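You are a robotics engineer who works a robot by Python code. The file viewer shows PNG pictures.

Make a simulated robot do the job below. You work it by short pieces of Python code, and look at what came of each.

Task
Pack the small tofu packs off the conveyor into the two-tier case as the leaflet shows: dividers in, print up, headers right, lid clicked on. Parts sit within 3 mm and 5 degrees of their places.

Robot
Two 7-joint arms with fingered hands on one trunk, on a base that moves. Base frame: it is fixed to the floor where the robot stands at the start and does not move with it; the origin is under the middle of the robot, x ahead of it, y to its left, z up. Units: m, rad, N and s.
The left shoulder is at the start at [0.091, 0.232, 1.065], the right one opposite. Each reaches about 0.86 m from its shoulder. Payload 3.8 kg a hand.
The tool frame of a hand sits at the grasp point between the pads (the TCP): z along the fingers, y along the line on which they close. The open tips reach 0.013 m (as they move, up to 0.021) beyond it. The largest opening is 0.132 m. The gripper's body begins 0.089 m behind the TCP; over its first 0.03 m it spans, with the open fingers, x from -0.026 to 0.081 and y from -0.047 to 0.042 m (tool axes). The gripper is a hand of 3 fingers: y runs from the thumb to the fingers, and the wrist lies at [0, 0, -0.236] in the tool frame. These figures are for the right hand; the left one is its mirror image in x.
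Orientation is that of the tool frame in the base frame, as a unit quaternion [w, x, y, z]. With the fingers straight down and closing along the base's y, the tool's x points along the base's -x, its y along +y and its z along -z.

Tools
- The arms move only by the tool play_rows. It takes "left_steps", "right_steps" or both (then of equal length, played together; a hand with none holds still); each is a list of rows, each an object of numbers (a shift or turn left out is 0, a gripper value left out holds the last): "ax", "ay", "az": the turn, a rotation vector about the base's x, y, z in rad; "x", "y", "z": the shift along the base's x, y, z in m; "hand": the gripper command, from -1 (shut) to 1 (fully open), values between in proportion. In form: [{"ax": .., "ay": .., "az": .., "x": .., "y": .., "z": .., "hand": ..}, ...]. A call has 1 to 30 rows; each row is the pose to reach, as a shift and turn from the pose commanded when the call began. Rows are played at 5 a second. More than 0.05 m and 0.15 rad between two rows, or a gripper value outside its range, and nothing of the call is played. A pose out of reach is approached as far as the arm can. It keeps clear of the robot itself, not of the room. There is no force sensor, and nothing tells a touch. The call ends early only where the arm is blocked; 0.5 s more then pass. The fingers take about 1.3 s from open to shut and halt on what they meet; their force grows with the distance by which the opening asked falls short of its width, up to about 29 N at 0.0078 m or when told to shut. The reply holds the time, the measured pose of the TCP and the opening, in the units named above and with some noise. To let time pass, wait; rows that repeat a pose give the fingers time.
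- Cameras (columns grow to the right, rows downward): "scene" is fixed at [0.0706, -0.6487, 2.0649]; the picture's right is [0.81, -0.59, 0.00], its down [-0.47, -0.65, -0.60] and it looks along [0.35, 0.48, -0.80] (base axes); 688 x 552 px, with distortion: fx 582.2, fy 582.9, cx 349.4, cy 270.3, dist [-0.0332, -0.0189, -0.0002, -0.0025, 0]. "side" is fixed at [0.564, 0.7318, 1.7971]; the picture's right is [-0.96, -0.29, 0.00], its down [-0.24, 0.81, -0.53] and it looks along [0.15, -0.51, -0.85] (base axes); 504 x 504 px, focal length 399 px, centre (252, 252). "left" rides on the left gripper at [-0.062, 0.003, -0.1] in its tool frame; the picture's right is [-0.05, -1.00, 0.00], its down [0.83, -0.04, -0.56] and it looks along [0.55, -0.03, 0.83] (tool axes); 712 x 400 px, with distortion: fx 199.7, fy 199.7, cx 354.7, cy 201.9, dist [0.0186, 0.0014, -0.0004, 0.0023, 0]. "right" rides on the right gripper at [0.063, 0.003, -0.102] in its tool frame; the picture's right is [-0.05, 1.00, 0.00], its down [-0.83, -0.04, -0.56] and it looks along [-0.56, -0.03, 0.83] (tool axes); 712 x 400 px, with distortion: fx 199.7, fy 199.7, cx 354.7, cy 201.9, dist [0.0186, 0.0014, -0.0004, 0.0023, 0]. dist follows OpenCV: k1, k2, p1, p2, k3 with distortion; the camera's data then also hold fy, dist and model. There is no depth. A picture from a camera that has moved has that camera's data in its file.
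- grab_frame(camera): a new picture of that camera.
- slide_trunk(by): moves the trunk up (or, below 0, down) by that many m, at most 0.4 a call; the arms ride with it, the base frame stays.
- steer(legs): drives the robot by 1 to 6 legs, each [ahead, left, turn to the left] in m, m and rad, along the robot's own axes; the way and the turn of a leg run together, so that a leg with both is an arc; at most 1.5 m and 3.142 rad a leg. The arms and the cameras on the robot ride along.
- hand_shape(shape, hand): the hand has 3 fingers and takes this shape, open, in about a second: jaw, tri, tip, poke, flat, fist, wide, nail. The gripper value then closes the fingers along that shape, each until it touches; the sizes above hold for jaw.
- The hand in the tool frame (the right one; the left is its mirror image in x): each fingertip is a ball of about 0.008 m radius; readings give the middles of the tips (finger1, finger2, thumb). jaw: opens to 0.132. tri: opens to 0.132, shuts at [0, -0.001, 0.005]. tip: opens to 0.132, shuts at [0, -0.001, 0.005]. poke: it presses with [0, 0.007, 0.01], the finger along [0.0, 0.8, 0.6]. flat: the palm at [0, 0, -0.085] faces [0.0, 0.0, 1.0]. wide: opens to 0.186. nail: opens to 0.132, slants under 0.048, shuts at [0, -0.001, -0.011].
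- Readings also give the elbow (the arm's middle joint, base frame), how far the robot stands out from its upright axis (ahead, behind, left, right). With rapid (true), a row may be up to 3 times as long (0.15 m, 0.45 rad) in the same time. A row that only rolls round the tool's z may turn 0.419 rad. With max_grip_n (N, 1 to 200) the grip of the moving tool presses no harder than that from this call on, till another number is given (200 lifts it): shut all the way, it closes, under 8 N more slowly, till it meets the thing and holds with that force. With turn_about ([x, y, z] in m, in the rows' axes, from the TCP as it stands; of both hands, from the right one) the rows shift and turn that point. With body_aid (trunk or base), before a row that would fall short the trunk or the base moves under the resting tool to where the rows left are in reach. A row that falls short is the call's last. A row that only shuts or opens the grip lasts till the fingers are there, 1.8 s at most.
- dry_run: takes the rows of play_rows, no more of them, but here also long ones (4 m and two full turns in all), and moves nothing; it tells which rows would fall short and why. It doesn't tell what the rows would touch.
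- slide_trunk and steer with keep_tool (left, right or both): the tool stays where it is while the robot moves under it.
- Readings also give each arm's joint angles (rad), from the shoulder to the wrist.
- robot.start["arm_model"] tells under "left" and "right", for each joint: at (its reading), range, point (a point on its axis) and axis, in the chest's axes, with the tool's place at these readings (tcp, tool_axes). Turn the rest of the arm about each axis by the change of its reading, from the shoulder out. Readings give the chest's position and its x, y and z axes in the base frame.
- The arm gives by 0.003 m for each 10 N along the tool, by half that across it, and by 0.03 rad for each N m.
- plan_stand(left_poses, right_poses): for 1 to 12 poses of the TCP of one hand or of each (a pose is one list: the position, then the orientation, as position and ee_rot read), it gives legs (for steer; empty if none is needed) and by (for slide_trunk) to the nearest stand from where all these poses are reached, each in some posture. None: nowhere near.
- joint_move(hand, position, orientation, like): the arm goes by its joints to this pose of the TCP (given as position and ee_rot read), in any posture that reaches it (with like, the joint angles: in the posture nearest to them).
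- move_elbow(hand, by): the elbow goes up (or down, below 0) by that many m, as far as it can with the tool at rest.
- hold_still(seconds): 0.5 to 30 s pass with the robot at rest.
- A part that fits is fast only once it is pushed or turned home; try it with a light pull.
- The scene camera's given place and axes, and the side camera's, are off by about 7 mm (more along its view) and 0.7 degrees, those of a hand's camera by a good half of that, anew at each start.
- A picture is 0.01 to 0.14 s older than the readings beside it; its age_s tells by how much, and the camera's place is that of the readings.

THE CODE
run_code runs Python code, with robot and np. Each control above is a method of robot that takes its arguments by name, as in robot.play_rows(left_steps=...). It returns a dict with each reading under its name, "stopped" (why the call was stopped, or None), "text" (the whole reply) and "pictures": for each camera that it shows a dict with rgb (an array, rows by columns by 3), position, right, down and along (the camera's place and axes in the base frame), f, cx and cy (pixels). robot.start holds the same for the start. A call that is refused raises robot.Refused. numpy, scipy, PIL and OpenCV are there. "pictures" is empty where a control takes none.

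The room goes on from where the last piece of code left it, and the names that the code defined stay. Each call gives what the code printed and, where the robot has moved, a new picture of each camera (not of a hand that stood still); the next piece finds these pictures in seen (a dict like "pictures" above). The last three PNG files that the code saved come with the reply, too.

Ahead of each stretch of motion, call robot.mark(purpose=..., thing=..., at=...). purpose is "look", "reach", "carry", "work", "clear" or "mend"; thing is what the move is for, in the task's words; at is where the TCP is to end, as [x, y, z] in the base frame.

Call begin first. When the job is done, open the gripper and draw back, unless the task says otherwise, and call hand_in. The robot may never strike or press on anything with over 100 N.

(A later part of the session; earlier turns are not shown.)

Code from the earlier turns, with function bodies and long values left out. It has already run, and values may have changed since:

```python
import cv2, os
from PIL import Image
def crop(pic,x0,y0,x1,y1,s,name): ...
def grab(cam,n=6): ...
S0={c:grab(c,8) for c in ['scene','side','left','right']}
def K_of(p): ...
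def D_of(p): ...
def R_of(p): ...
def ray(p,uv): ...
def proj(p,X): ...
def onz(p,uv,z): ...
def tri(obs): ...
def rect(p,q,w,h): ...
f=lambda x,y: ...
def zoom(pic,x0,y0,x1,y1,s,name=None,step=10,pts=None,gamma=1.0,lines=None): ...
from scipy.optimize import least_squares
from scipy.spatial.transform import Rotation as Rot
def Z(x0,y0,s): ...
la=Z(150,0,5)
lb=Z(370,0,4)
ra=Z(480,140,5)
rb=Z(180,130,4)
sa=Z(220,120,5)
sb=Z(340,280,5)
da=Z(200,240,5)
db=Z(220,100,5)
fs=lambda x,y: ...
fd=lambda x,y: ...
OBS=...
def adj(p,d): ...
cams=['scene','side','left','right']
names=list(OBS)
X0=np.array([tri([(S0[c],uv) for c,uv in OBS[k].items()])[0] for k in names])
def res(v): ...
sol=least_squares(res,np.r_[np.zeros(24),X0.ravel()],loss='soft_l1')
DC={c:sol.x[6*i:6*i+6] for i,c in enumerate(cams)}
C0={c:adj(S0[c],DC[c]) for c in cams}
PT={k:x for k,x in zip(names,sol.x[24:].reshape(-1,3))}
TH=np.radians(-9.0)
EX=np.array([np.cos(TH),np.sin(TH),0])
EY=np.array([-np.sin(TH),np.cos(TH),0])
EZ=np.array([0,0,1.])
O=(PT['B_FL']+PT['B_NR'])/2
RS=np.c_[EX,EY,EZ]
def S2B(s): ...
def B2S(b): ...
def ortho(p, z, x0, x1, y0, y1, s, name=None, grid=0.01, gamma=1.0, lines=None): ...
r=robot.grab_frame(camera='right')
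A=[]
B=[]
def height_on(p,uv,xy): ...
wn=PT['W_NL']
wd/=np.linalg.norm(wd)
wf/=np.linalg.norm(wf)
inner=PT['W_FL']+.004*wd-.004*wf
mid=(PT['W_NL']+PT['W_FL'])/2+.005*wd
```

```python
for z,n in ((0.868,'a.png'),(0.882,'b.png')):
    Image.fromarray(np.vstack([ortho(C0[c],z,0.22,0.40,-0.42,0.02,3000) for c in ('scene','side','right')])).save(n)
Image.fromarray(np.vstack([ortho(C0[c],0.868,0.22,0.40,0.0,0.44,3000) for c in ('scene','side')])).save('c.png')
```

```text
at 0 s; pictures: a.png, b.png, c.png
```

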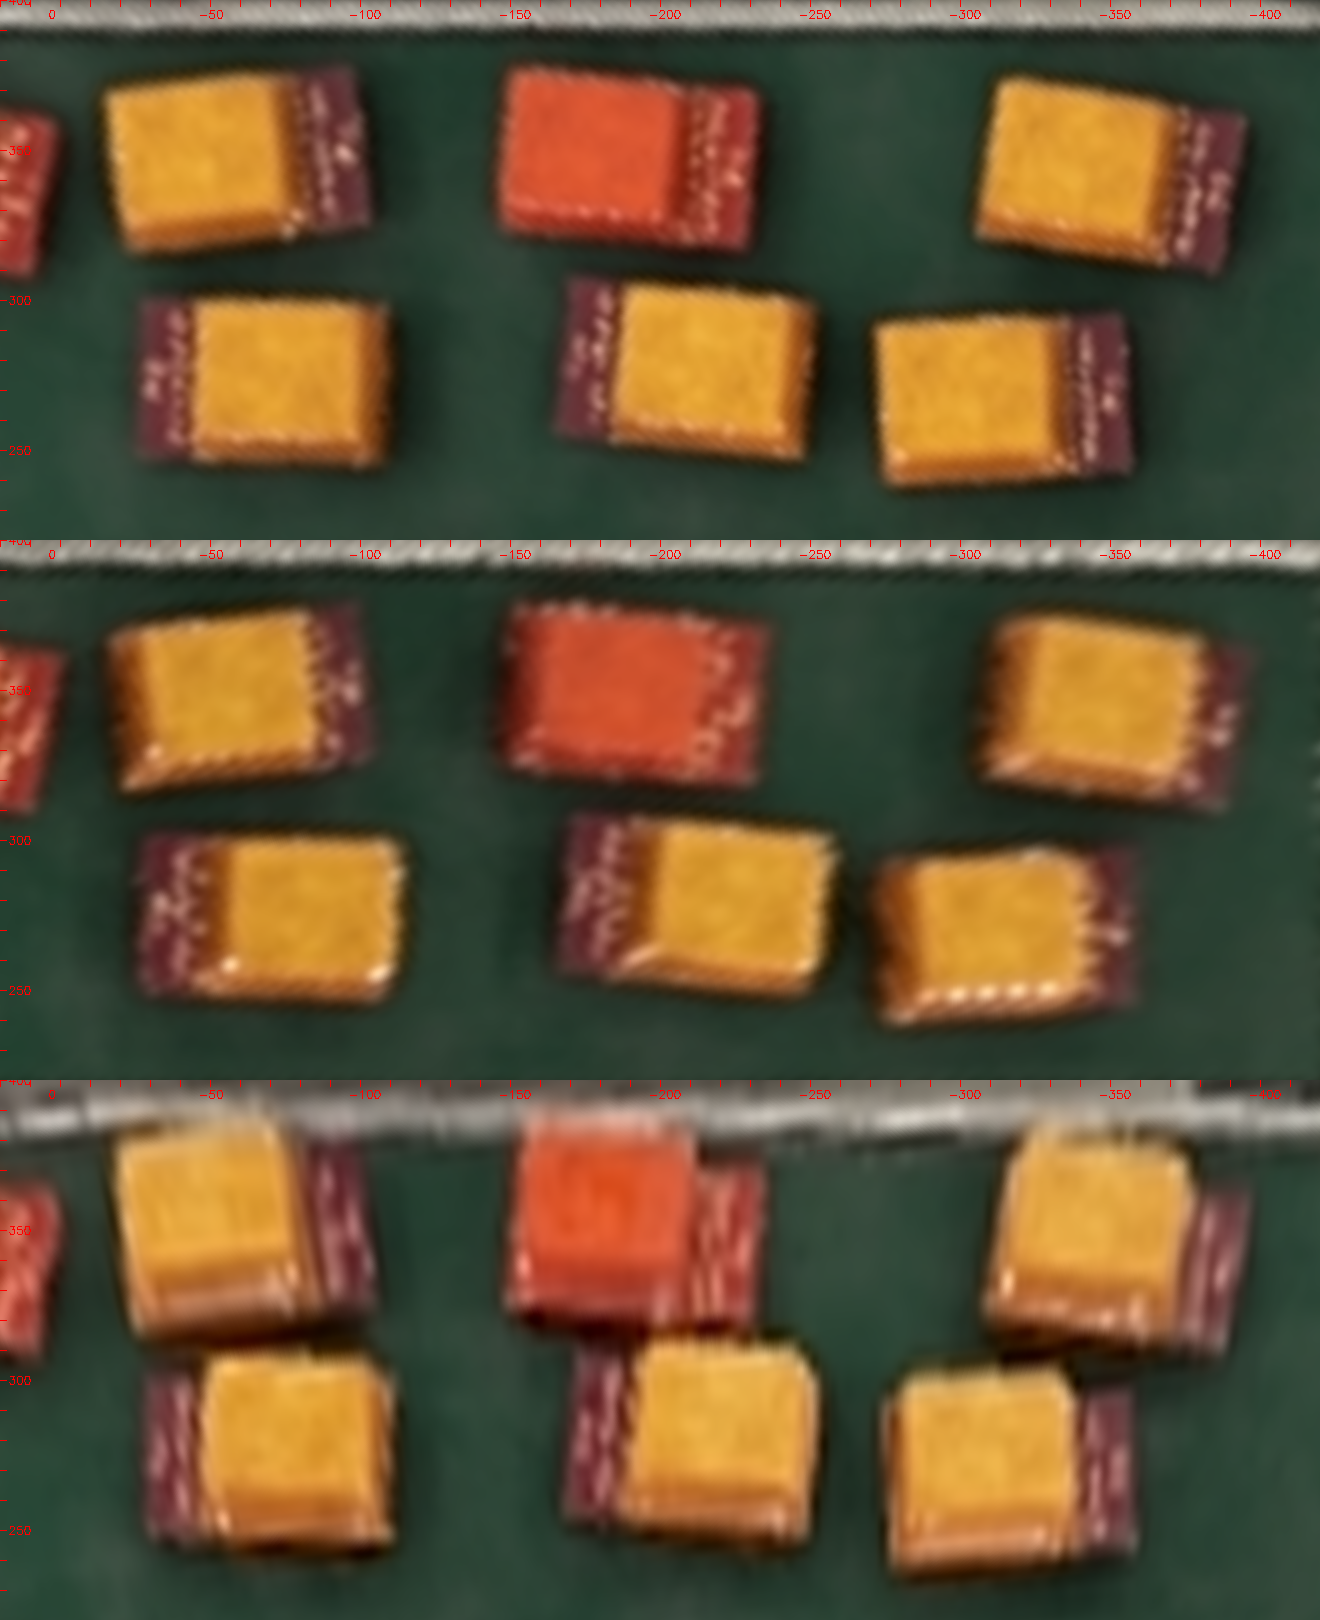

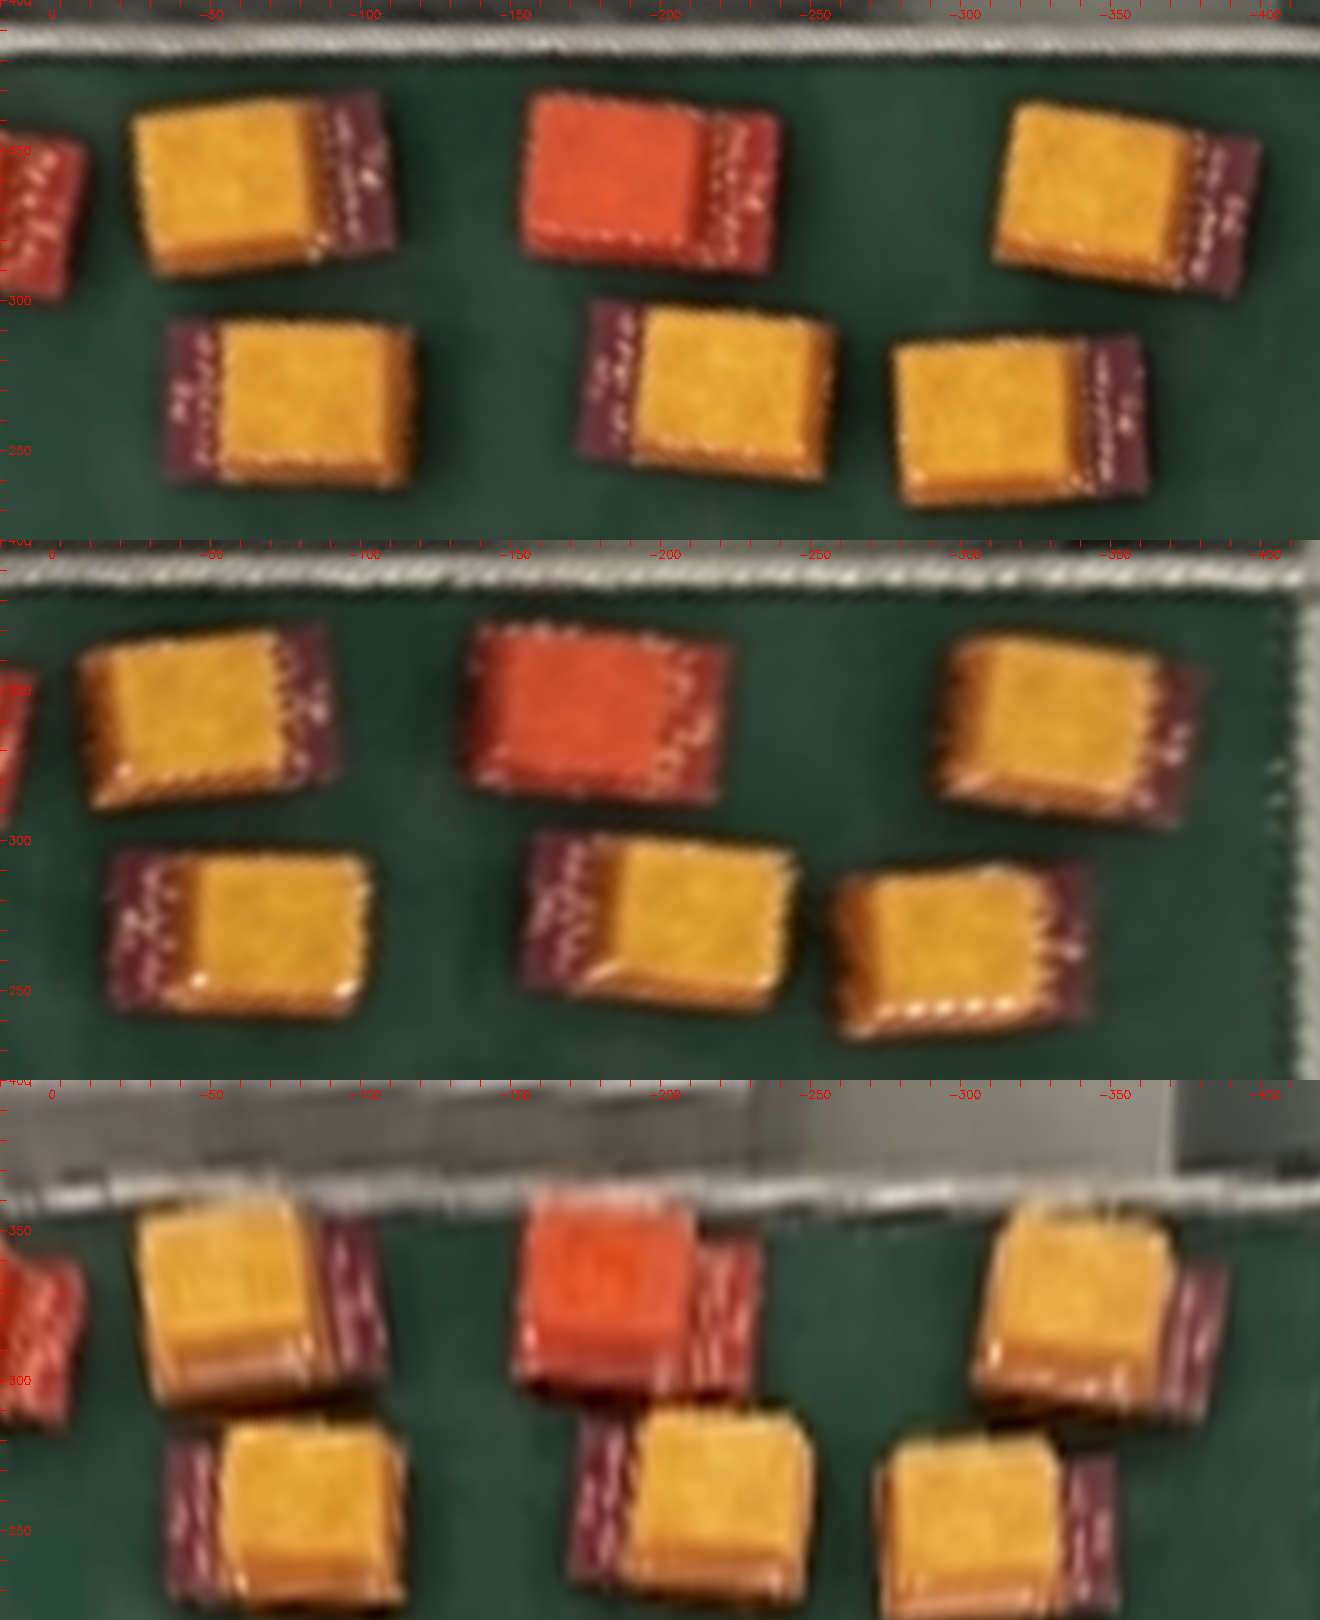

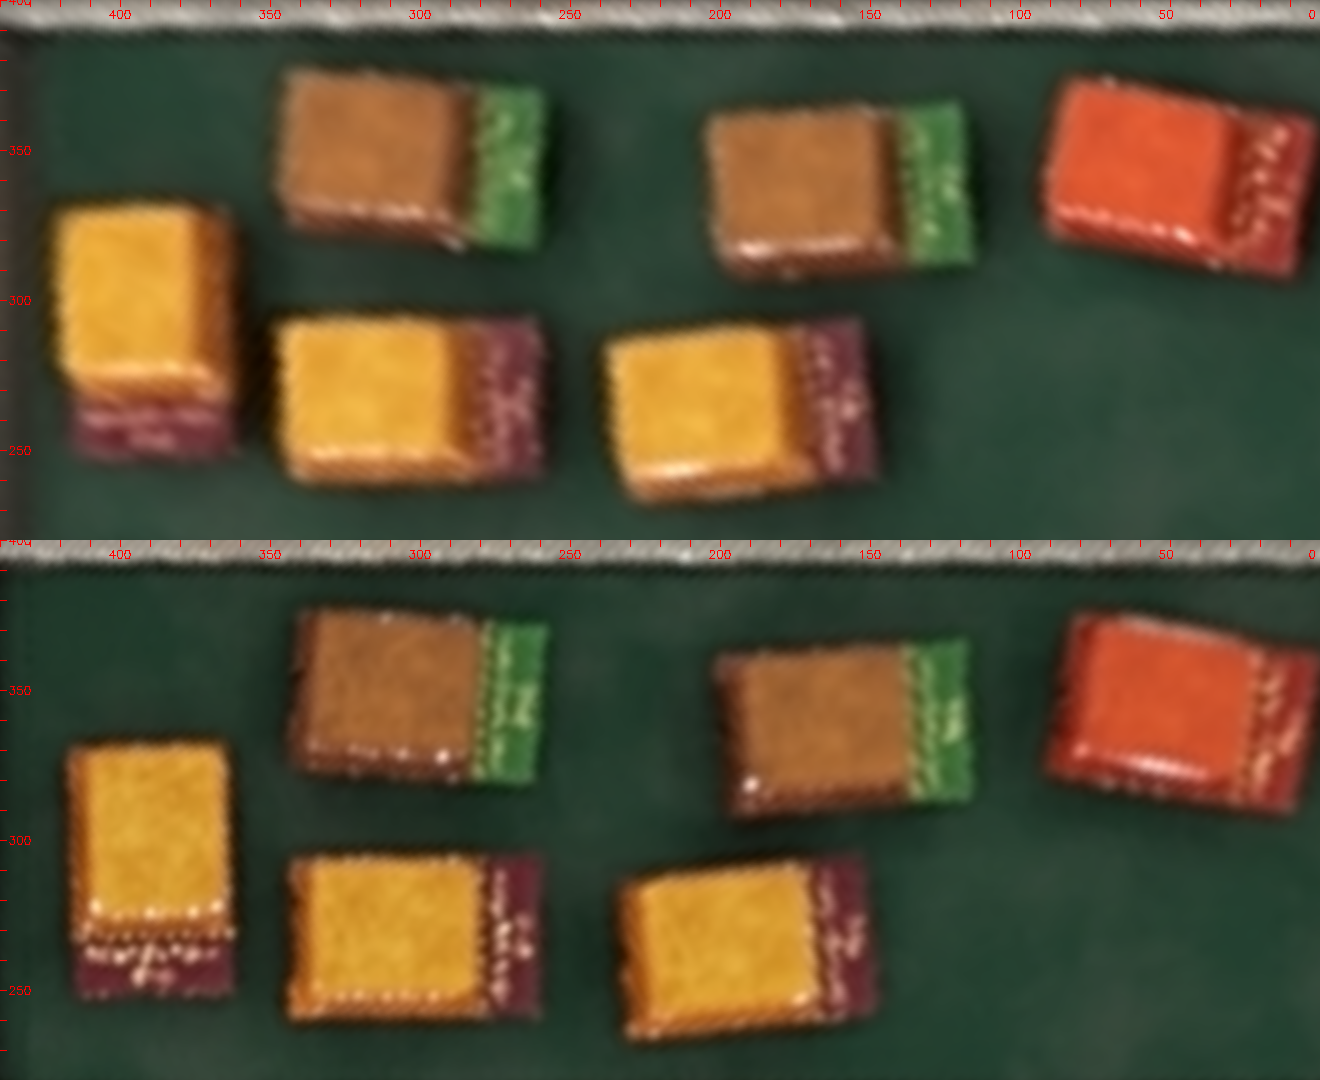

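```python
def Rtool(yaw_deg):
    # fingers down; yaw in the station frame; yaw 0: tool y = station +y, tool x = station -x
    return Rot.from_euler('z',TH+np.radians(yaw_deg)).as_matrix()@np.diag([-1.,1,-1])
def quat(Rm):
    x,y,z,w=Rot.from_matrix(Rm).as_quat();return [float(w),float(x),float(y),float(z)]
def q2R(q): return Rot.from_quat([q[1],q[2],q[3],q[0]]).as_matrix()
def pose(s,yaw): return [float(a) for a in S2B(s)]+quat(Rtool(yaw))
rp=[pose([.342,.055,.875],90),pose([.346,-.34,.875],90),pose([0,0,.82],90),pose([-.03,.09,.83],90),pose([-.026,-.384,.815],90),pose([.342,.055,.95],90),pose([.03,.047,.82],0)]
lp=[pose([.348,.31,.875],-90),pose([.30,.39,.875],0),pose([0,0,.86],-90),pose([-.03,-.09,.87],-90),pose([0,.34,.82],-90),pose([.338,.17,.95],-90)]
print(robot.plan_stand(left_poses=lp,right_poses=rp))
zoom(S0['left'],350,140,712,400,3.5,'a.png')
zoom(S0['scene'],0,250,350,552,3,'b.png')
print(onz(C0['left'],[(383,160),(413,160)],0.02),onz(C0['right'],[(340,35),(387,33)],0.02))
```

```text
{'stopped': None, 'text': 'legs: None\nby: None', 'legs': None, 'by': None, 'pictures': {}}
[[ 0.1108  0.1062  0.02  ]
 [ 0.1198 -0.0835  0.02  ]] [[ 0.1033 -0.1306  0.02  ]
 [ 0.108   0.0863  0.02  ]]
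at 0 s; pictures: scene, side, a.png, b.png
```

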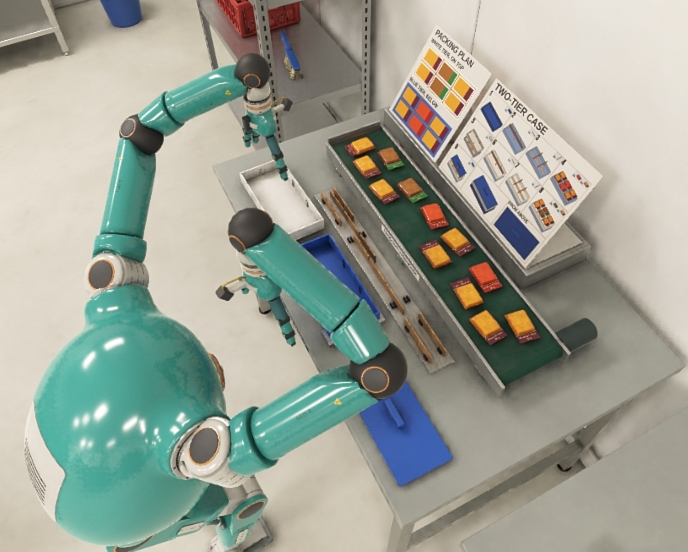

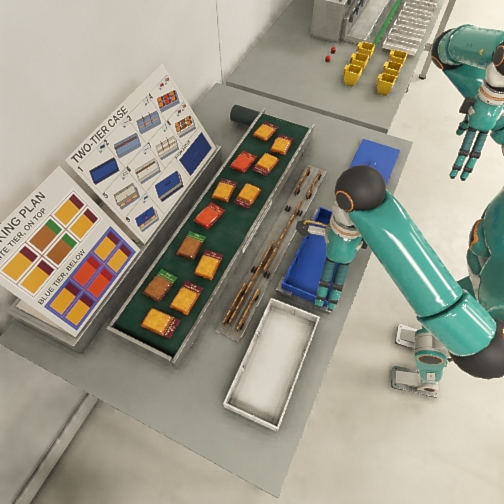

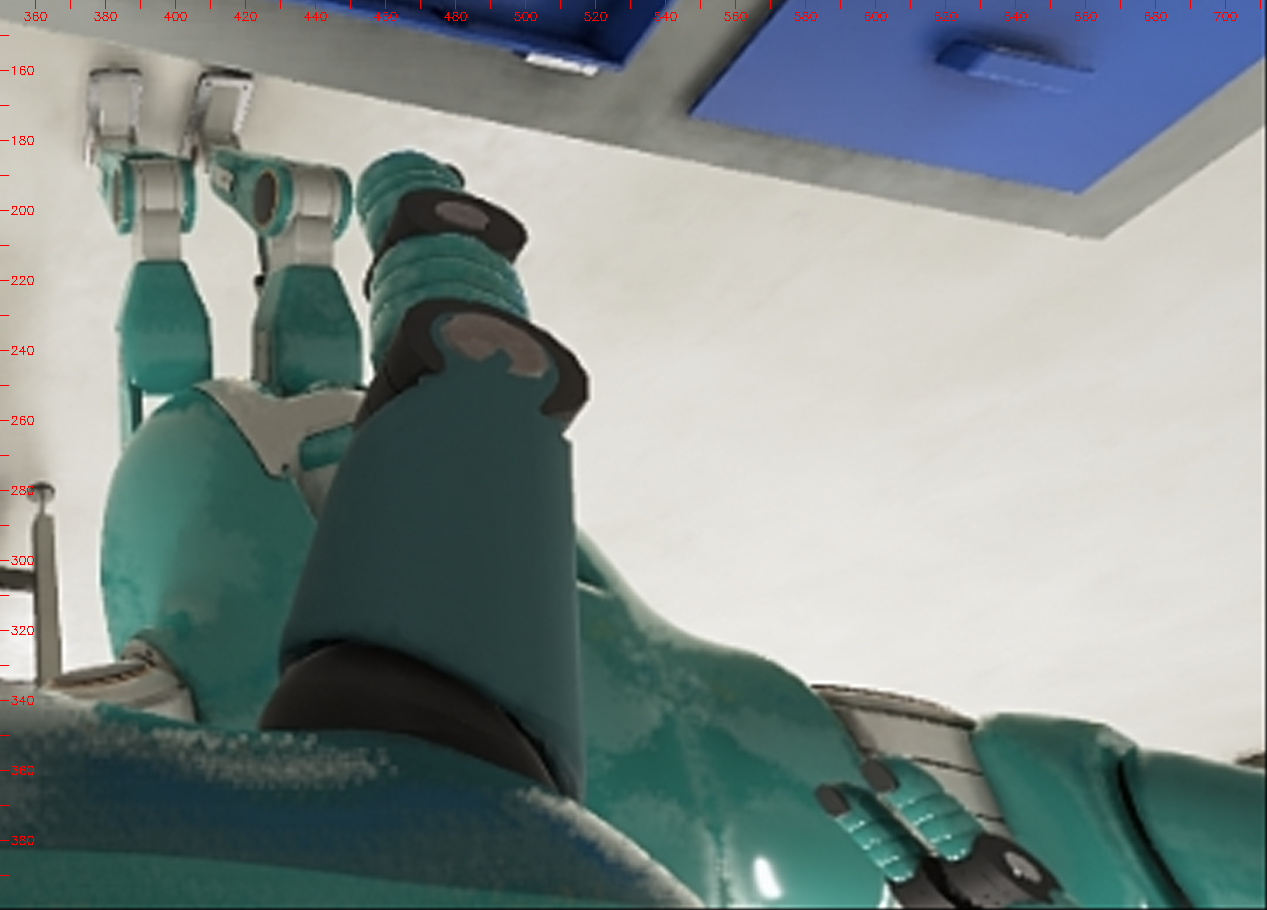

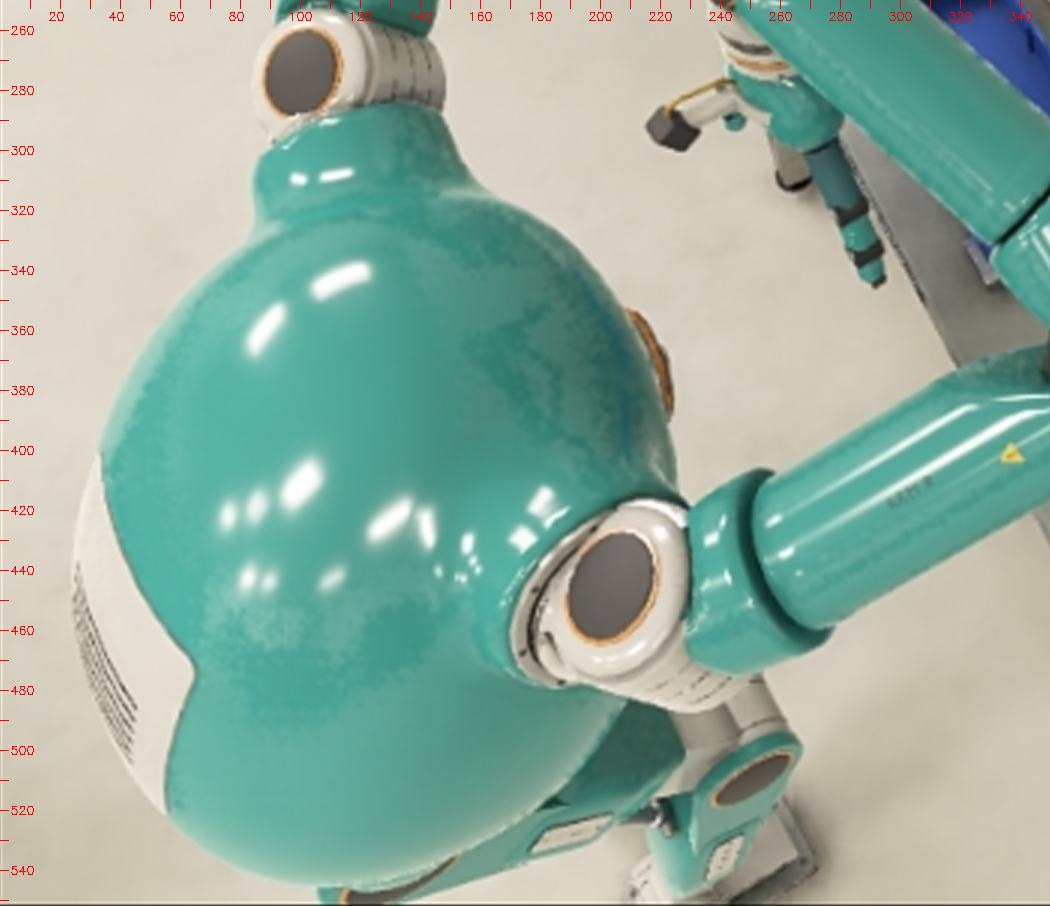

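```python
def ps(l=None,r=None):
    kw={}
    if l: kw['left_poses']=l
    if r: kw['right_poses']=r
    o=robot.plan_stand(**kw);return o['legs'],o['by']
for i,p in enumerate(rp): print('R',i,ps(r=[p]))
for i,p in enumerate(lp): print('L',i,ps(l=[p]))
print('Rall',ps(r=rp));print('Lall',ps(l=lp))
print(ps(r=[rp[1],rp[2]]),ps(r=[rp[0],rp[2]]),ps(r=[pose([.346,-.18,.875],90),rp[2]]))
```

```text
R 0 ([[0.3, 0.3, 0.0]], 0.0)
R 1 ([[0.225, 0.0, 0.0], [0.0, 0.0, 0.262]], 0.0)
R 2 ([[0.075, 0.0, 0.0]], 0.0)
R 3 ([[0.075, 0.075, 0.0]], 0.0)
R 4 ([], 0.0)
R 5 ([[0.3, 0.15, 0.0], [0.0, 0.0, 0.262]], 0.0)
R 6 ([[0.075, 0.075, 0.0]], 0.0)
L 0 ([[0.3, 0.15, 0.0], [0.0, 0.0, -0.262]], 0.0)
L 1 ([[0.3, 0.15, 0.0]], 0.0)
L 2 ([], 0.0)
L 3 ([], 0.0)
L 4 ([[0.075, 0.0, 0.0]], 0.0)
L 5 ([[0.375, 0.075, 0.0]], 0.1)
Rall ([[0.225, 0.15, 0.0], [0.0, 0.0, 0.262]], -0.1)
Lall ([[0.225, 0.15, 0.0], [0.0, 0.0, -0.524]], 0.1)
([[0.225, -0.075, 0.0]], 0.0) ([[0.225, 0.075, 0.0], [0.0, 0.0, 0.524]], -0.1) ([[0.225, 0.0, 0.0], [0.0, 0.0, 0.262]], 0.0)
at 0 s; pictures: scene, side
```

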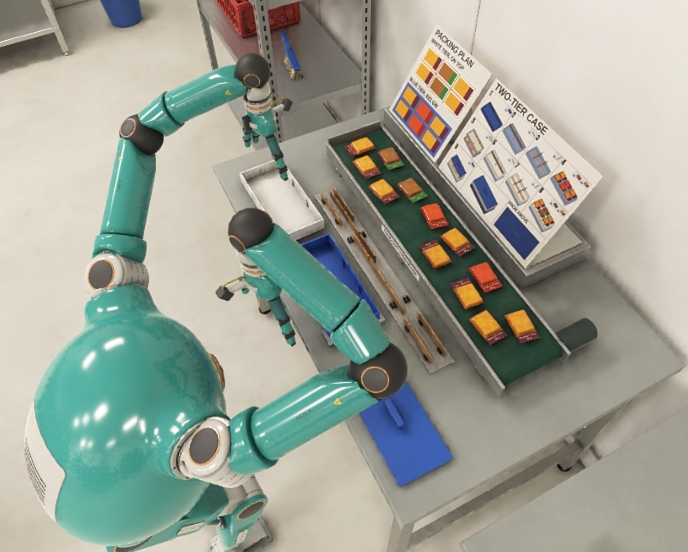

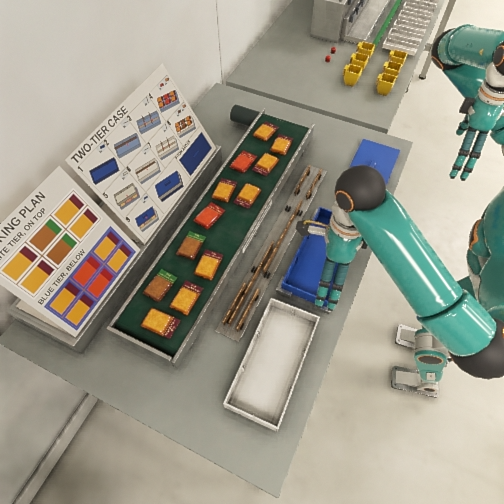

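```python
AM=robot.start['arm_model']
def fk(hand,q,chest_p,chest_R):
    m=AM[hand];T=np.eye(4);pts=[]
    for a0,qq,p,ax in zip(m['at'],q,m['point'],m['axis']):
        p=np.array(p);ax=np.array(ax);ax=ax/np.linalg.norm(ax)
        pts.append((T@np.r_[p,1])[:3])
        Rj=Rot.from_rotvec(ax*(qq-a0)).as_matrix();J=np.eye(4);J[:3,:3]=Rj;J[:3,3]=p-Rj@p;T=T@J
    tcp=(T@np.r_[m['tcp'],1])[:3];Rt=T[:3,:3]@np.array(m['tool_axes']).T
    return chest_p+chest_R@tcp,chest_R@Rt,[chest_p+chest_R@p for p in pts]
st=robot.start
cp=np.array(st['chest position']);cR=np.array(st['chest axes']).T
for h in('left','right'):
    t,Rt,pts=fk(h,st[h+'_joint angles'],cp,cR);print(t,st[h+'_position']);print(Rt);print(np.array(pts))
def rowd(p0,R0,p1,R1,hand=None):
    d=np.array(p1)-p0;w=Rot.from_matrix(R1@R0.T).as_rotvec()
    r=dict(x=float(d[0]),y=float(d[1]),z=float(d[2]),ax=float(w[0]),ay=float(w[1]),az=float(w[2]))
    if hand is not None:r['hand']=float(hand)
    return r
def virt(hand,xb,yb,targets):
    p0=np.array(st[hand+'_position']);R0=q2R(st[hand+'_ee_rot']);rows=[]
    for s,yaw in targets:
        p=np.array(s)-[xb,yb,0];Rm=Rot.from_euler('z',yaw,degrees=True).as_matrix()@np.diag([-1.,1,-1])
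        rows.append(rowd(p0,R0,p,Rm))
    return robot.dry_run(**{hand+'_steps':rows})
o=virt('right',-.29,0,[([.13,-.02,.95],90),([.13,-.02,.82],90),([.13,-.02,.9],90),([0,0,.9],90),([0,0,.82],90),([.342,.055,.95],90),([.342,.055,.875],90)]);print(o)
```

```text
[0.521  0.3141 1.1156] [0.5215, 0.3133, 1.1148]
[[-1.     -0.0013 -0.0008]
 [-0.0013  1.     -0.0003]
 [ 0.0008 -0.0003 -1.    ]]
[[0.0636 0.1746 1.0398]
 [0.0908 0.2326 1.0655]
 [0.1442 0.3015 1.1074]
 [0.2878 0.4415 1.2151]
 [0.3703 0.418  1.2658]
 [0.5213 0.3142 1.352 ]
 [0.5212 0.3142 1.297 ]]
[ 0.2946 -0.0734  1.1329] [0.2945, -0.0742, 1.1326]
[[-1.      0.0015  0.0015]
 [ 0.0015  1.     -0.0005]
 [-0.0015 -0.0005 -1.    ]]
[[ 0.0636 -0.1732  1.0398]
 [ 0.0916 -0.2315  1.064 ]
 [ 0.1708 -0.2671  1.1065]
 [ 0.3563 -0.3272  1.2238]
 [ 0.3519 -0.2471  1.2832]
 [ 0.2943 -0.0732  1.3693]
 [ 0.2944 -0.0733  1.3142]]
{'stopped': None, 'text': 'right hand would fall short: row 6 (row 6: the arm is stretched; short by 0.003 m and 0.0 rad; another posture of the arm reaches the last pose; with body_aid the robot looks for a place from which the rows are in reach)\nright fingertips at the last pose, as now bent (base frame): [[0.558, 0.044, 0.87], [0.558, 0.068, 0.87], [0.707, 0.056, 0.871]]', 'right hand would fall short': 'row 6 (row 6: the arm is stretched; short by 0.003 m and 0.0 rad; another posture of the arm reaches the last pose; with body_aid the robot looks for a place from which the rows are in reach)', 'right fingertips at the last pose, as now bent (base frame)': [[0.558, 0.044, 0.87], [0.558, 0.068, 0.87], [0.707, 0.056, 0.871]], 'pictures': {}}
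at 0 s; pictures: scene, side
```

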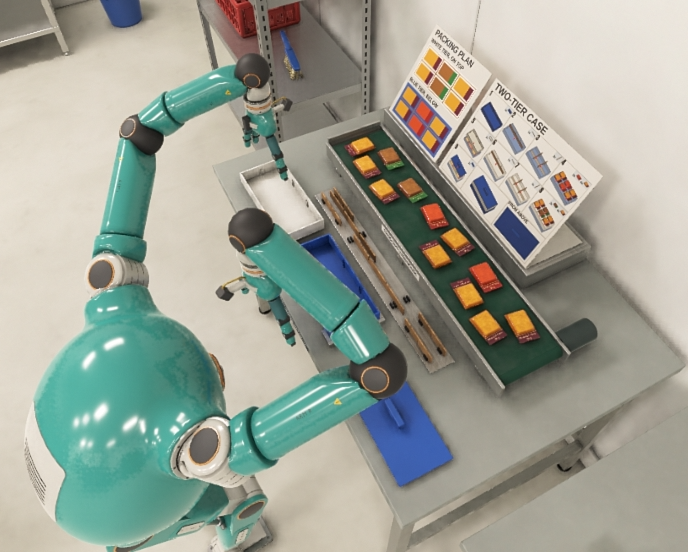

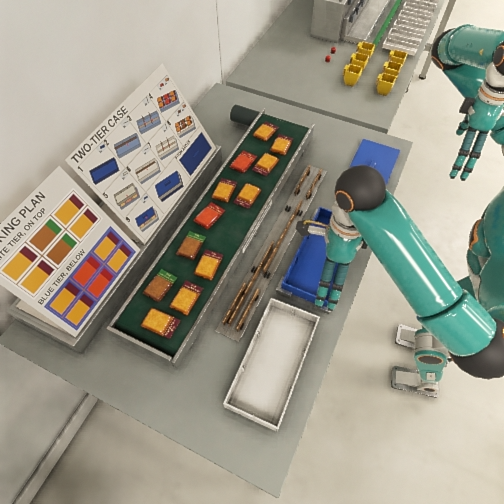

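```python
def short(o):
    t=o['text'].split('\n')[0];return t[:170]
for xb in(-.29,):
  for h,sg in(('right',-1),('left',1)):
    for yaw in(-90,0,90):
        for s in([-.031,-.094,.82],[-.031,.094,.82],[-.031,0,.82],[-.031,0,.95],[-.031,-sg*.094,.95]):
            o=virt(h,xb,0,[([.1,sg*.1,.97],yaw/2),([s[0],s[1],.96],yaw),(s,yaw)])
            print(xb,h,yaw,s,short(o))
for h,s,yaw in(('right',[.346,-.34,.875],90),('right',[.346,-.05,.875],90),('left',[.342,.055,.875],-90),('left',[.348,.31,.875],-90),('left',[.30,.39,.875],0)):
    print(h,s,short(virt(h,-.29,0,[([.1,s[1]/2,.97],yaw),([s[0],s[1],.95],yaw),(s,yaw)])))
```

```text
-0.29 right -90 [-0.031, -0.094, 0.82] right hand would fall short: row 3 (row 3: joint 4, 6 at its end (1 is at the shoulder); short by 0.112 m and 0.0 rad; the last pose is in reach with the trunk moved by 0
-0.29 right -90 [-0.031, 0.094, 0.82] every row is in reach
-0.29 right -90 [-0.031, 0, 0.82] right hand would fall short: row 2, 3 (row 2: the arm would meet the robot's body; short by 0.008 m and 0.035 rad; another posture of the arm reaches the last pose; with 
-0.29 right -90 [-0.031, 0, 0.95] right hand would fall short: row 2, 3 (row 2: the arm would meet the robot's body; short by 0.008 m and 0.035 rad; the last pose is in reach with the trunk moved by -0.05
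-0.29 right -90 [-0.031, 0.094, 0.95] every row is in reach
-0.29 right 0 [-0.031, -0.094, 0.82] right hand would fall short: row 3 (row 3: joint 4, 6 at its end (1 is at the shoulder); short by 0.116 m and 0.0 rad; the last pose is in reach with the trunk moved by 0
-0.29 right 0 [-0.031, 0.094, 0.82] every row is in reach
-0.29 right 0 [-0.031, 0, 0.82] right hand would fall short: row 3 (row 3: the arm would meet the robot's body; short by 0.022 m and 0.0 rad; the last pose is in reach with the trunk moved by -0.05 m; w
-0.29 right 0 [-0.031, 0, 0.95] every row is in reach
-0.29 right 0 [-0.031, 0.094, 0.95] every row is in reach
-0.29 right 90 [-0.031, -0.094, 0.82] right hand would fall short: row 3 (row 3: joint 4, 6 at its end (1 is at the shoulder); short by 0.114 m and 0.0 rad; the last pose is in reach with the trunk moved by 0
-0.29 right 90 [-0.031, 0.094, 0.82] every row is in reach
-0.29 right 90 [-0.031, 0, 0.82] right hand would fall short: row 2, 3 (row 2: the arm would meet the robot's body; short by 0.007 m and 0.035 rad; another posture of the arm reaches the last pose; with 
-0.29 right 90 [-0.031, 0, 0.95] right hand would fall short: row 2, 3 (row 2: the arm would meet the robot's body; short by 0.007 m and 0.035 rad; the last pose is in reach with the trunk moved by -0.05
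-0.29 right 90 [-0.031, 0.094, 0.95] every row is in reach
-0.29 left -90 [-0.031, -0.094, 0.82] left hand would fall short: row 2, 3 (row 2: the arm would meet the other arm; short by 0.146 m and 0.471 rad; another posture of the arm reaches the last pose; with body
-0.29 left -90 [-0.031, 0.094, 0.82] left hand would fall short: row 3 (row 3: joint 4, 6 at its end (1 is at the shoulder); short by 0.112 m and 0.0 rad; the last pose is in reach with the trunk moved by 0.
-0.29 left -90 [-0.031, 0, 0.82] left hand would fall short: row 2, 3 (row 2: the arm would meet the other arm; short by 0.067 m and 0.314 rad; another posture of the arm reaches the last pose; with body
-0.29 left -90 [-0.031, 0, 0.95] left hand would fall short: row 2, 3 (row 2: the arm would meet the other arm; short by 0.067 m and 0.314 rad; the last pose is in reach with the trunk moved by -0.05 m; 
-0.29 left -90 [-0.031, -0.094, 0.95] left hand would fall short: row 2, 3 (row 2: the arm would meet the other arm; short by 0.146 m and 0.471 rad; the last pose is in reach with the trunk moved by 0.05 m; w
-0.29 left 0 [-0.031, -0.094, 0.82] left hand would fall short: row 2, 3 (row 2: the arm would meet the other arm; short by 0.146 m and 0.0 rad; another posture of the arm reaches the last pose; with body_a
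-0.29 left 0 [-0.031, 0.094, 0.82] left hand would fall short: row 3 (row 3: joint 4, 6 at its end (1 is at the shoulder); short by 0.117 m and 0.0 rad; the last pose is in reach with the trunk moved by 0.
-0.29 left 0 [-0.031, 0, 0.82] left hand would fall short: row 2, 3 (row 2: the arm would meet the other arm; short by 0.069 m and 0.0 rad; another posture of the arm reaches the last pose; with body_a
-0.29 left 0 [-0.031, 0, 0.95] left hand would fall short: row 2, 3 (row 2: the arm would meet the other arm; short by 0.069 m and 0.0 rad; the last pose is in reach with the trunk moved by -0.05 m; wi
-0.29 left 0 [-0.031, -0.094, 0.95] left hand would fall short: row 2, 3 (row 2: the arm would meet the other arm; short by 0.146 m and 0.0 rad; the last pose is in reach with the trunk moved by 0.05 m; wit
-0.29 left 90 [-0.031, -0.094, 0.82] left hand would fall short: row 2, 3 (row 2: the arm would meet the other arm; short by 0.147 m and 0.489 rad; another posture of the arm reaches the last pose; with body
-0.29 left 90 [-0.031, 0.094, 0.82] left hand would fall short: row 3 (row 3: joint 4, 6 at its end (1 is at the shoulder); short by 0.114 m and 0.0 rad; the last pose is in reach with the trunk moved by 0.
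-0.29 left 90 [-0.031, 0, 0.82] left hand would fall short: row 2, 3 (row 2: the arm would meet the other arm; short by 0.067 m and 0.314 rad; another posture of the arm reaches the last pose; with body
-0.29 left 90 [-0.031, 0, 0.95] left hand would fall short: row 2, 3 (row 2: the arm would meet the other arm; short by 0.067 m and 0.314 rad; the last pose is in reach with the trunk moved by -0.05 m; 
-0.29 left 90 [-0.031, -0.094, 0.95] left hand would fall short: row 2, 3 (row 2: the arm would meet the other arm; short by 0.147 m and 0.489 rad; the last pose is in reach with the trunk moved by 0.05 m; w
right [0.346, -0.34, 0.875] every row is in reach
right [0.346, -0.05, 0.875] every row is in reach
left [0.342, 0.055, 0.875] every row is in reach
left [0.348, 0.31, 0.875] every row is in reach
left [0.3, 0.39, 0.875] every row is in reach
at 0 s; pictures: scene, side
```

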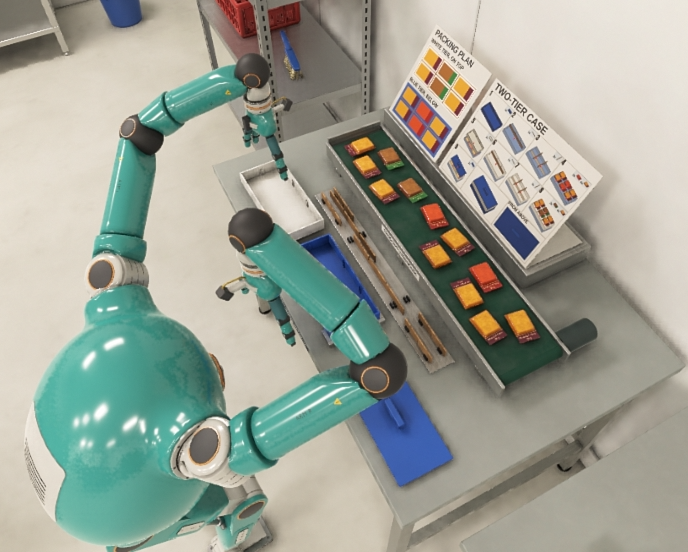

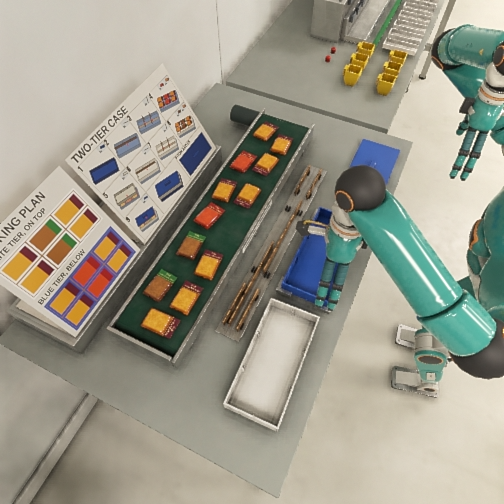

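```python
def short(o):
    t=o['text'].split('\n')[0];return 'ok' if t.startswith('every') else t[28:135]
for xb in(-.31,-.32,-.33):
    print('---',xb)
    for yaw in(-90,0,90):
        for s in([-.031,-.094,.83],[-.031,0,.83],[-.031,.094,.83],[-.026,-.384,.815]):
            o=virt('right',xb,0,[([.1,-.1,.97],yaw/2),([s[0]+.03,s[1],.92],yaw),(s,yaw)])
            if short(o)!='ok':print(yaw,s,short(o))
    for h,s,yaw in(('right',[.346,-.34,.873],90),('right',[.346,-.05,.873],90),('left',[.342,.058,.873],-90),('left',[.348,.31,.873],-90),('left',[.30,.39,.873],0)):
        print(h,s,short(virt(h,xb,0,[([.1,s[1]/2+(.1 if h=='left' else 0),.97],yaw),([s[0],s[1],.91],yaw),(s,yaw)])))
```

```text
--- -0.31
-90 [-0.031, -0.094, 0.83]  row 3 (row 3: joint 4, 6 at its end (1 is at the shoulder); short by 0.028 m and 0.0 rad; the last pose is
0 [-0.031, -0.094, 0.83]  row 3 (row 3: joint 4, 6 at its end (1 is at the shoulder); short by 0.033 m and 0.0 rad; the last pose is
90 [-0.031, -0.094, 0.83]  row 3 (row 3: joint 4, 6 at its end (1 is at the shoulder); short by 0.028 m and 0.0 rad; the last pose is
right [0.346, -0.34, 0.873] ok
right [0.346, -0.05, 0.873] ok
left [0.342, 0.058, 0.873] ok
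left [0.348, 0.31, 0.873] ok
left [0.3, 0.39, 0.873] ok
--- -0.32
-90 [-0.031, -0.094, 0.83]  row 3 (row 3: joint 4, 6 at its end (1 is at the shoulder); short by 0.009 m and 0.0 rad; the last pose is
0 [-0.031, -0.094, 0.83]  row 3 (row 3: joint 4, 6 at its end (1 is at the shoulder); short by 0.01 m and 0.0 rad; the last pose is 
90 [-0.031, -0.094, 0.83]  row 3 (row 3: joint 4, 6 at its end (1 is at the shoulder); short by 0.01 m and 0.0 rad; the last pose is 
right [0.346, -0.34, 0.873] ok
right [0.346, -0.05, 0.873] ok
left [0.342, 0.058, 0.873] ok
left [0.348, 0.31, 0.873] ok
left [0.3, 0.39, 0.873] ok
--- -0.33
right [0.346, -0.34, 0.873] ok
right [0.346, -0.05, 0.873] ok
left [0.342, 0.058, 0.873] ok
left [0.348, 0.31, 0.873] ok
left [0.3, 0.39, 0.873] ok
at 0 s; pictures: scene, side
```

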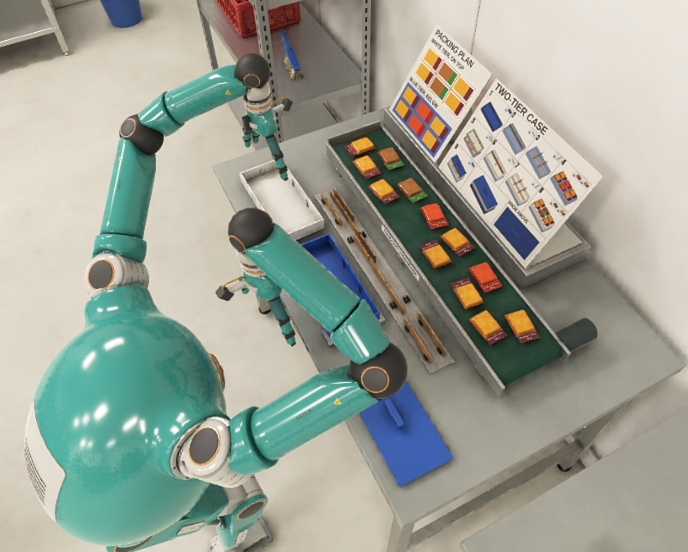

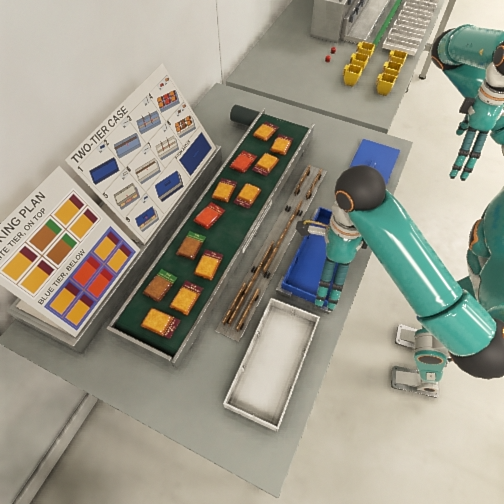

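```python
LOG=[];LAST={}
def note(r):
    global LAST
    if 'right_position' in r: LAST=r;LOG.append({k:v for k,v in r.items() if k!='pictures'})
    return r
def yaw_of(Rm):
    y=RS.T@Rm[:,1];return np.degrees(np.arctan2(-y[0],y[1]))
def show(r=None,hands=('left','right')):
    r=r or LAST
    print('t',r['t'],'stopped',r['stopped'],'base',r['robot x, y, heading'],'chest',r['chest position'])
    for h in hands:
        Rm=q2R(r[h+'_ee_rot'])
        print(h,'S',B2S(r[h+'_position']),'yaw %.2f'%yaw_of(Rm),'z',RS.T@Rm[:,2],'w',r[h+'_gripper_width'],'tips',r[h+'_fingertips'],'q',r[h+'_joint angles'])
tb=S2B([-.328,0,0]);b0=np.array(st['robot x, y, heading'])
th=TH-b0[2];d=Rot.from_euler('z',-b0[2]-th/2).apply([tb[0]-b0[0],tb[1]-b0[1],0])/np.sinc(th/2/np.pi)
print(tb,d,th)
robot.mark(purpose='reach',thing='long divider',at=[float(a) for a in S2B([.131,-.02,.822])])
r=note(robot.steer(legs=[[float(d[0]),float(d[1]),float(th)]]))
print(r['text']);show()
print(B2S(r['robot x, y, heading'][:2]+[0]))
```

```text
[0.213  0.1449 0.    ] [0.2008 0.1602 0.    ] -0.15907963267948966
t: 2.4
left_position: [0.7797, 0.3731, 1.1161]
left_ee_rot: [-0.001, 0.078, 0.997, -0.001]
left_gripper_width: 0.1321
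left_shape: jaw
left_fingertips: [[-0.0125, 0.0745, 0.0048], [0.0115, 0.0741, 0.0053], [-0.0003, -0.0746, 0.004]]
left_joint angles: [2.553, 1.358, -1.464, 1.337, -1.18, 2.011, -0.967]
left_elbow: [0.5704, 0.5362, 1.214]
right_position: [0.4939, 0.0267, 1.1319]
right_ee_rot: [0.001, 0.078, 0.997, 0.0]
right_gripper_width: 0.1321
right_shape: jaw
right_fingertips: [[0.0115, 0.0743, 0.004], [-0.0118, 0.0735, 0.0047], [-0.0003, -0.0738, 0.0041]]
right_joint angles: [2.473, 0.922, -0.794, 1.943, 2.349, -2.011, 0.321]
right_elbow: [0.5153, -0.2333, 1.2239]
trunk travel left (down, up): [-0.35, 0.132]
robot x, y, heading: [0.215, 0.1444, -0.159]
stands out: [0.61, 0.28, 0.51, 0.398]
chest position: [0.2616, 0.1377, 1.05]
chest axes: [[0.863, -0.1371, -0.4863], [0.1567, 0.9876, -0.0003], [0.4803, -0.076, 0.8738]]
t 2.4 stopped None base [0.215, 0.1444, -0.159] chest [0.2616, 0.1377, 1.05]
left S [0.1961 0.3141 1.1161] yaw 0.05 z [-0.0018 -0.0022 -1.    ] w 0.1321 tips [[-0.0125, 0.0745, 0.0048], [0.0115, 0.0741, 0.0053], [-0.0003, -0.0746, 0.004]] q [2.553, 1.358, -1.464, 1.337, -1.18, 2.011, -0.967]
right S [-0.032  -0.0728  1.1319] yaw 0.05 z [ 0.002   0.0002 -1.    ] w 0.1321 tips [[0.0115, 0.0743, 0.004], [-0.0118, 0.0735, 0.0047], [-0.0003, -0.0738, 0.0041]] q [2.473, 0.922, -0.794, 1.943, 2.349, -2.011, 0.321]
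[-0.3259 -0.0001  0.    ]
at 2 s; pictures: scene, right, left, side
```

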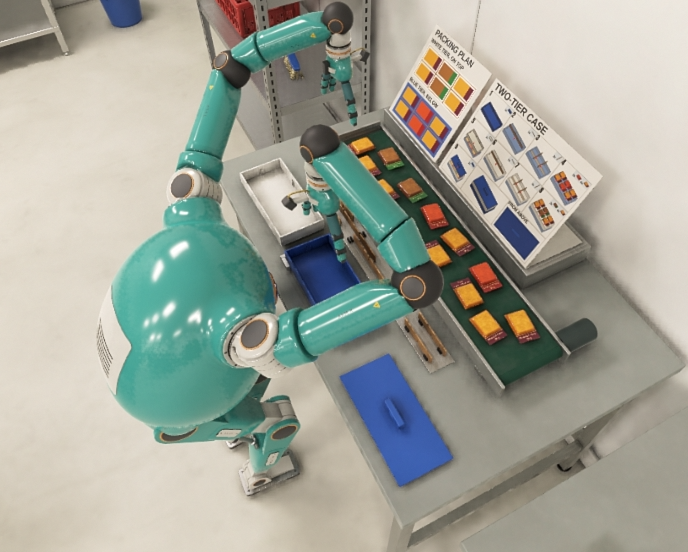

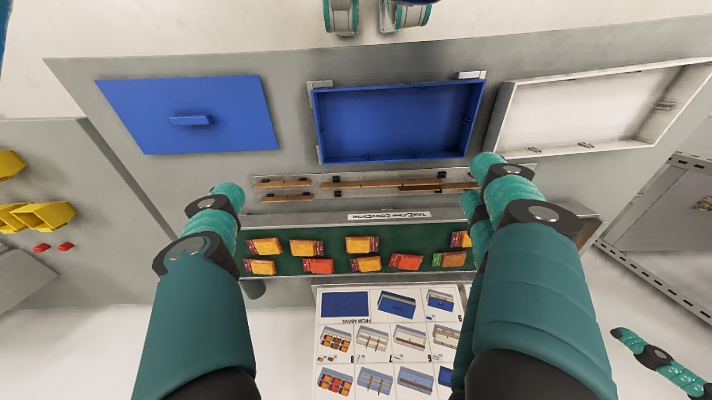

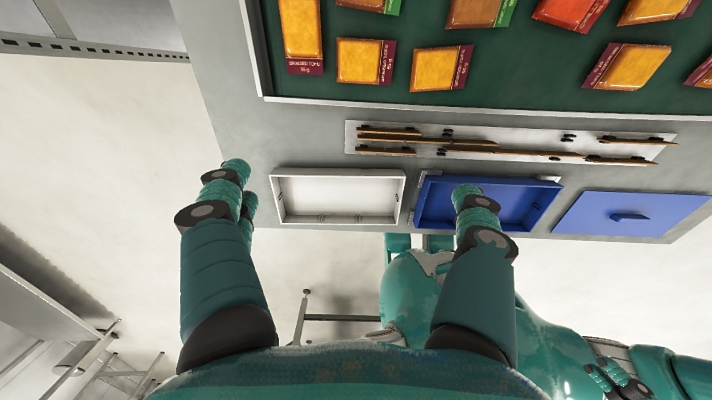

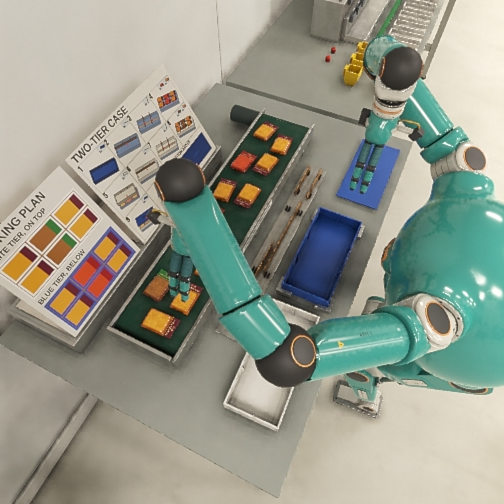

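```python
S1={c:grab(c,6) for c in cams}
for h in('left','right'):
    for p,r in((S0[h],st),(S1[h],LAST)):
        Rm=q2R(r[h+'_ee_rot']);print(h,Rm.T@(p['position']-r[h+'_position']),Rm.T@p['along'],Rm.T@p['right'])
zoom(S1['right'],290,60,520,250,6,'a.png',gamma=.8)
zoom(S1['left'],260,0,490,235,6,'b.png')
zoom(S1['left'],400,0,712,250,4.5,'c.png');
```

```text
left [-0.0604  0.003  -0.1012] [ 0.554  -0.0296  0.832 ] [-0.0501 -0.9987 -0.0022]
left [-0.0613  0.0023 -0.0988] [ 0.553  -0.028   0.8327] [-0.0513 -0.9987  0.0006]
right [ 0.0615  0.0034 -0.1022] [-0.5551 -0.0283  0.8313] [-0.0515  0.9987 -0.0004]
right [ 0.0602  0.0042 -0.1027] [-0.5526 -0.0296  0.833 ] [-0.0523  0.9987  0.0008]
at 2 s; pictures: a.png, b.png, c.png
```

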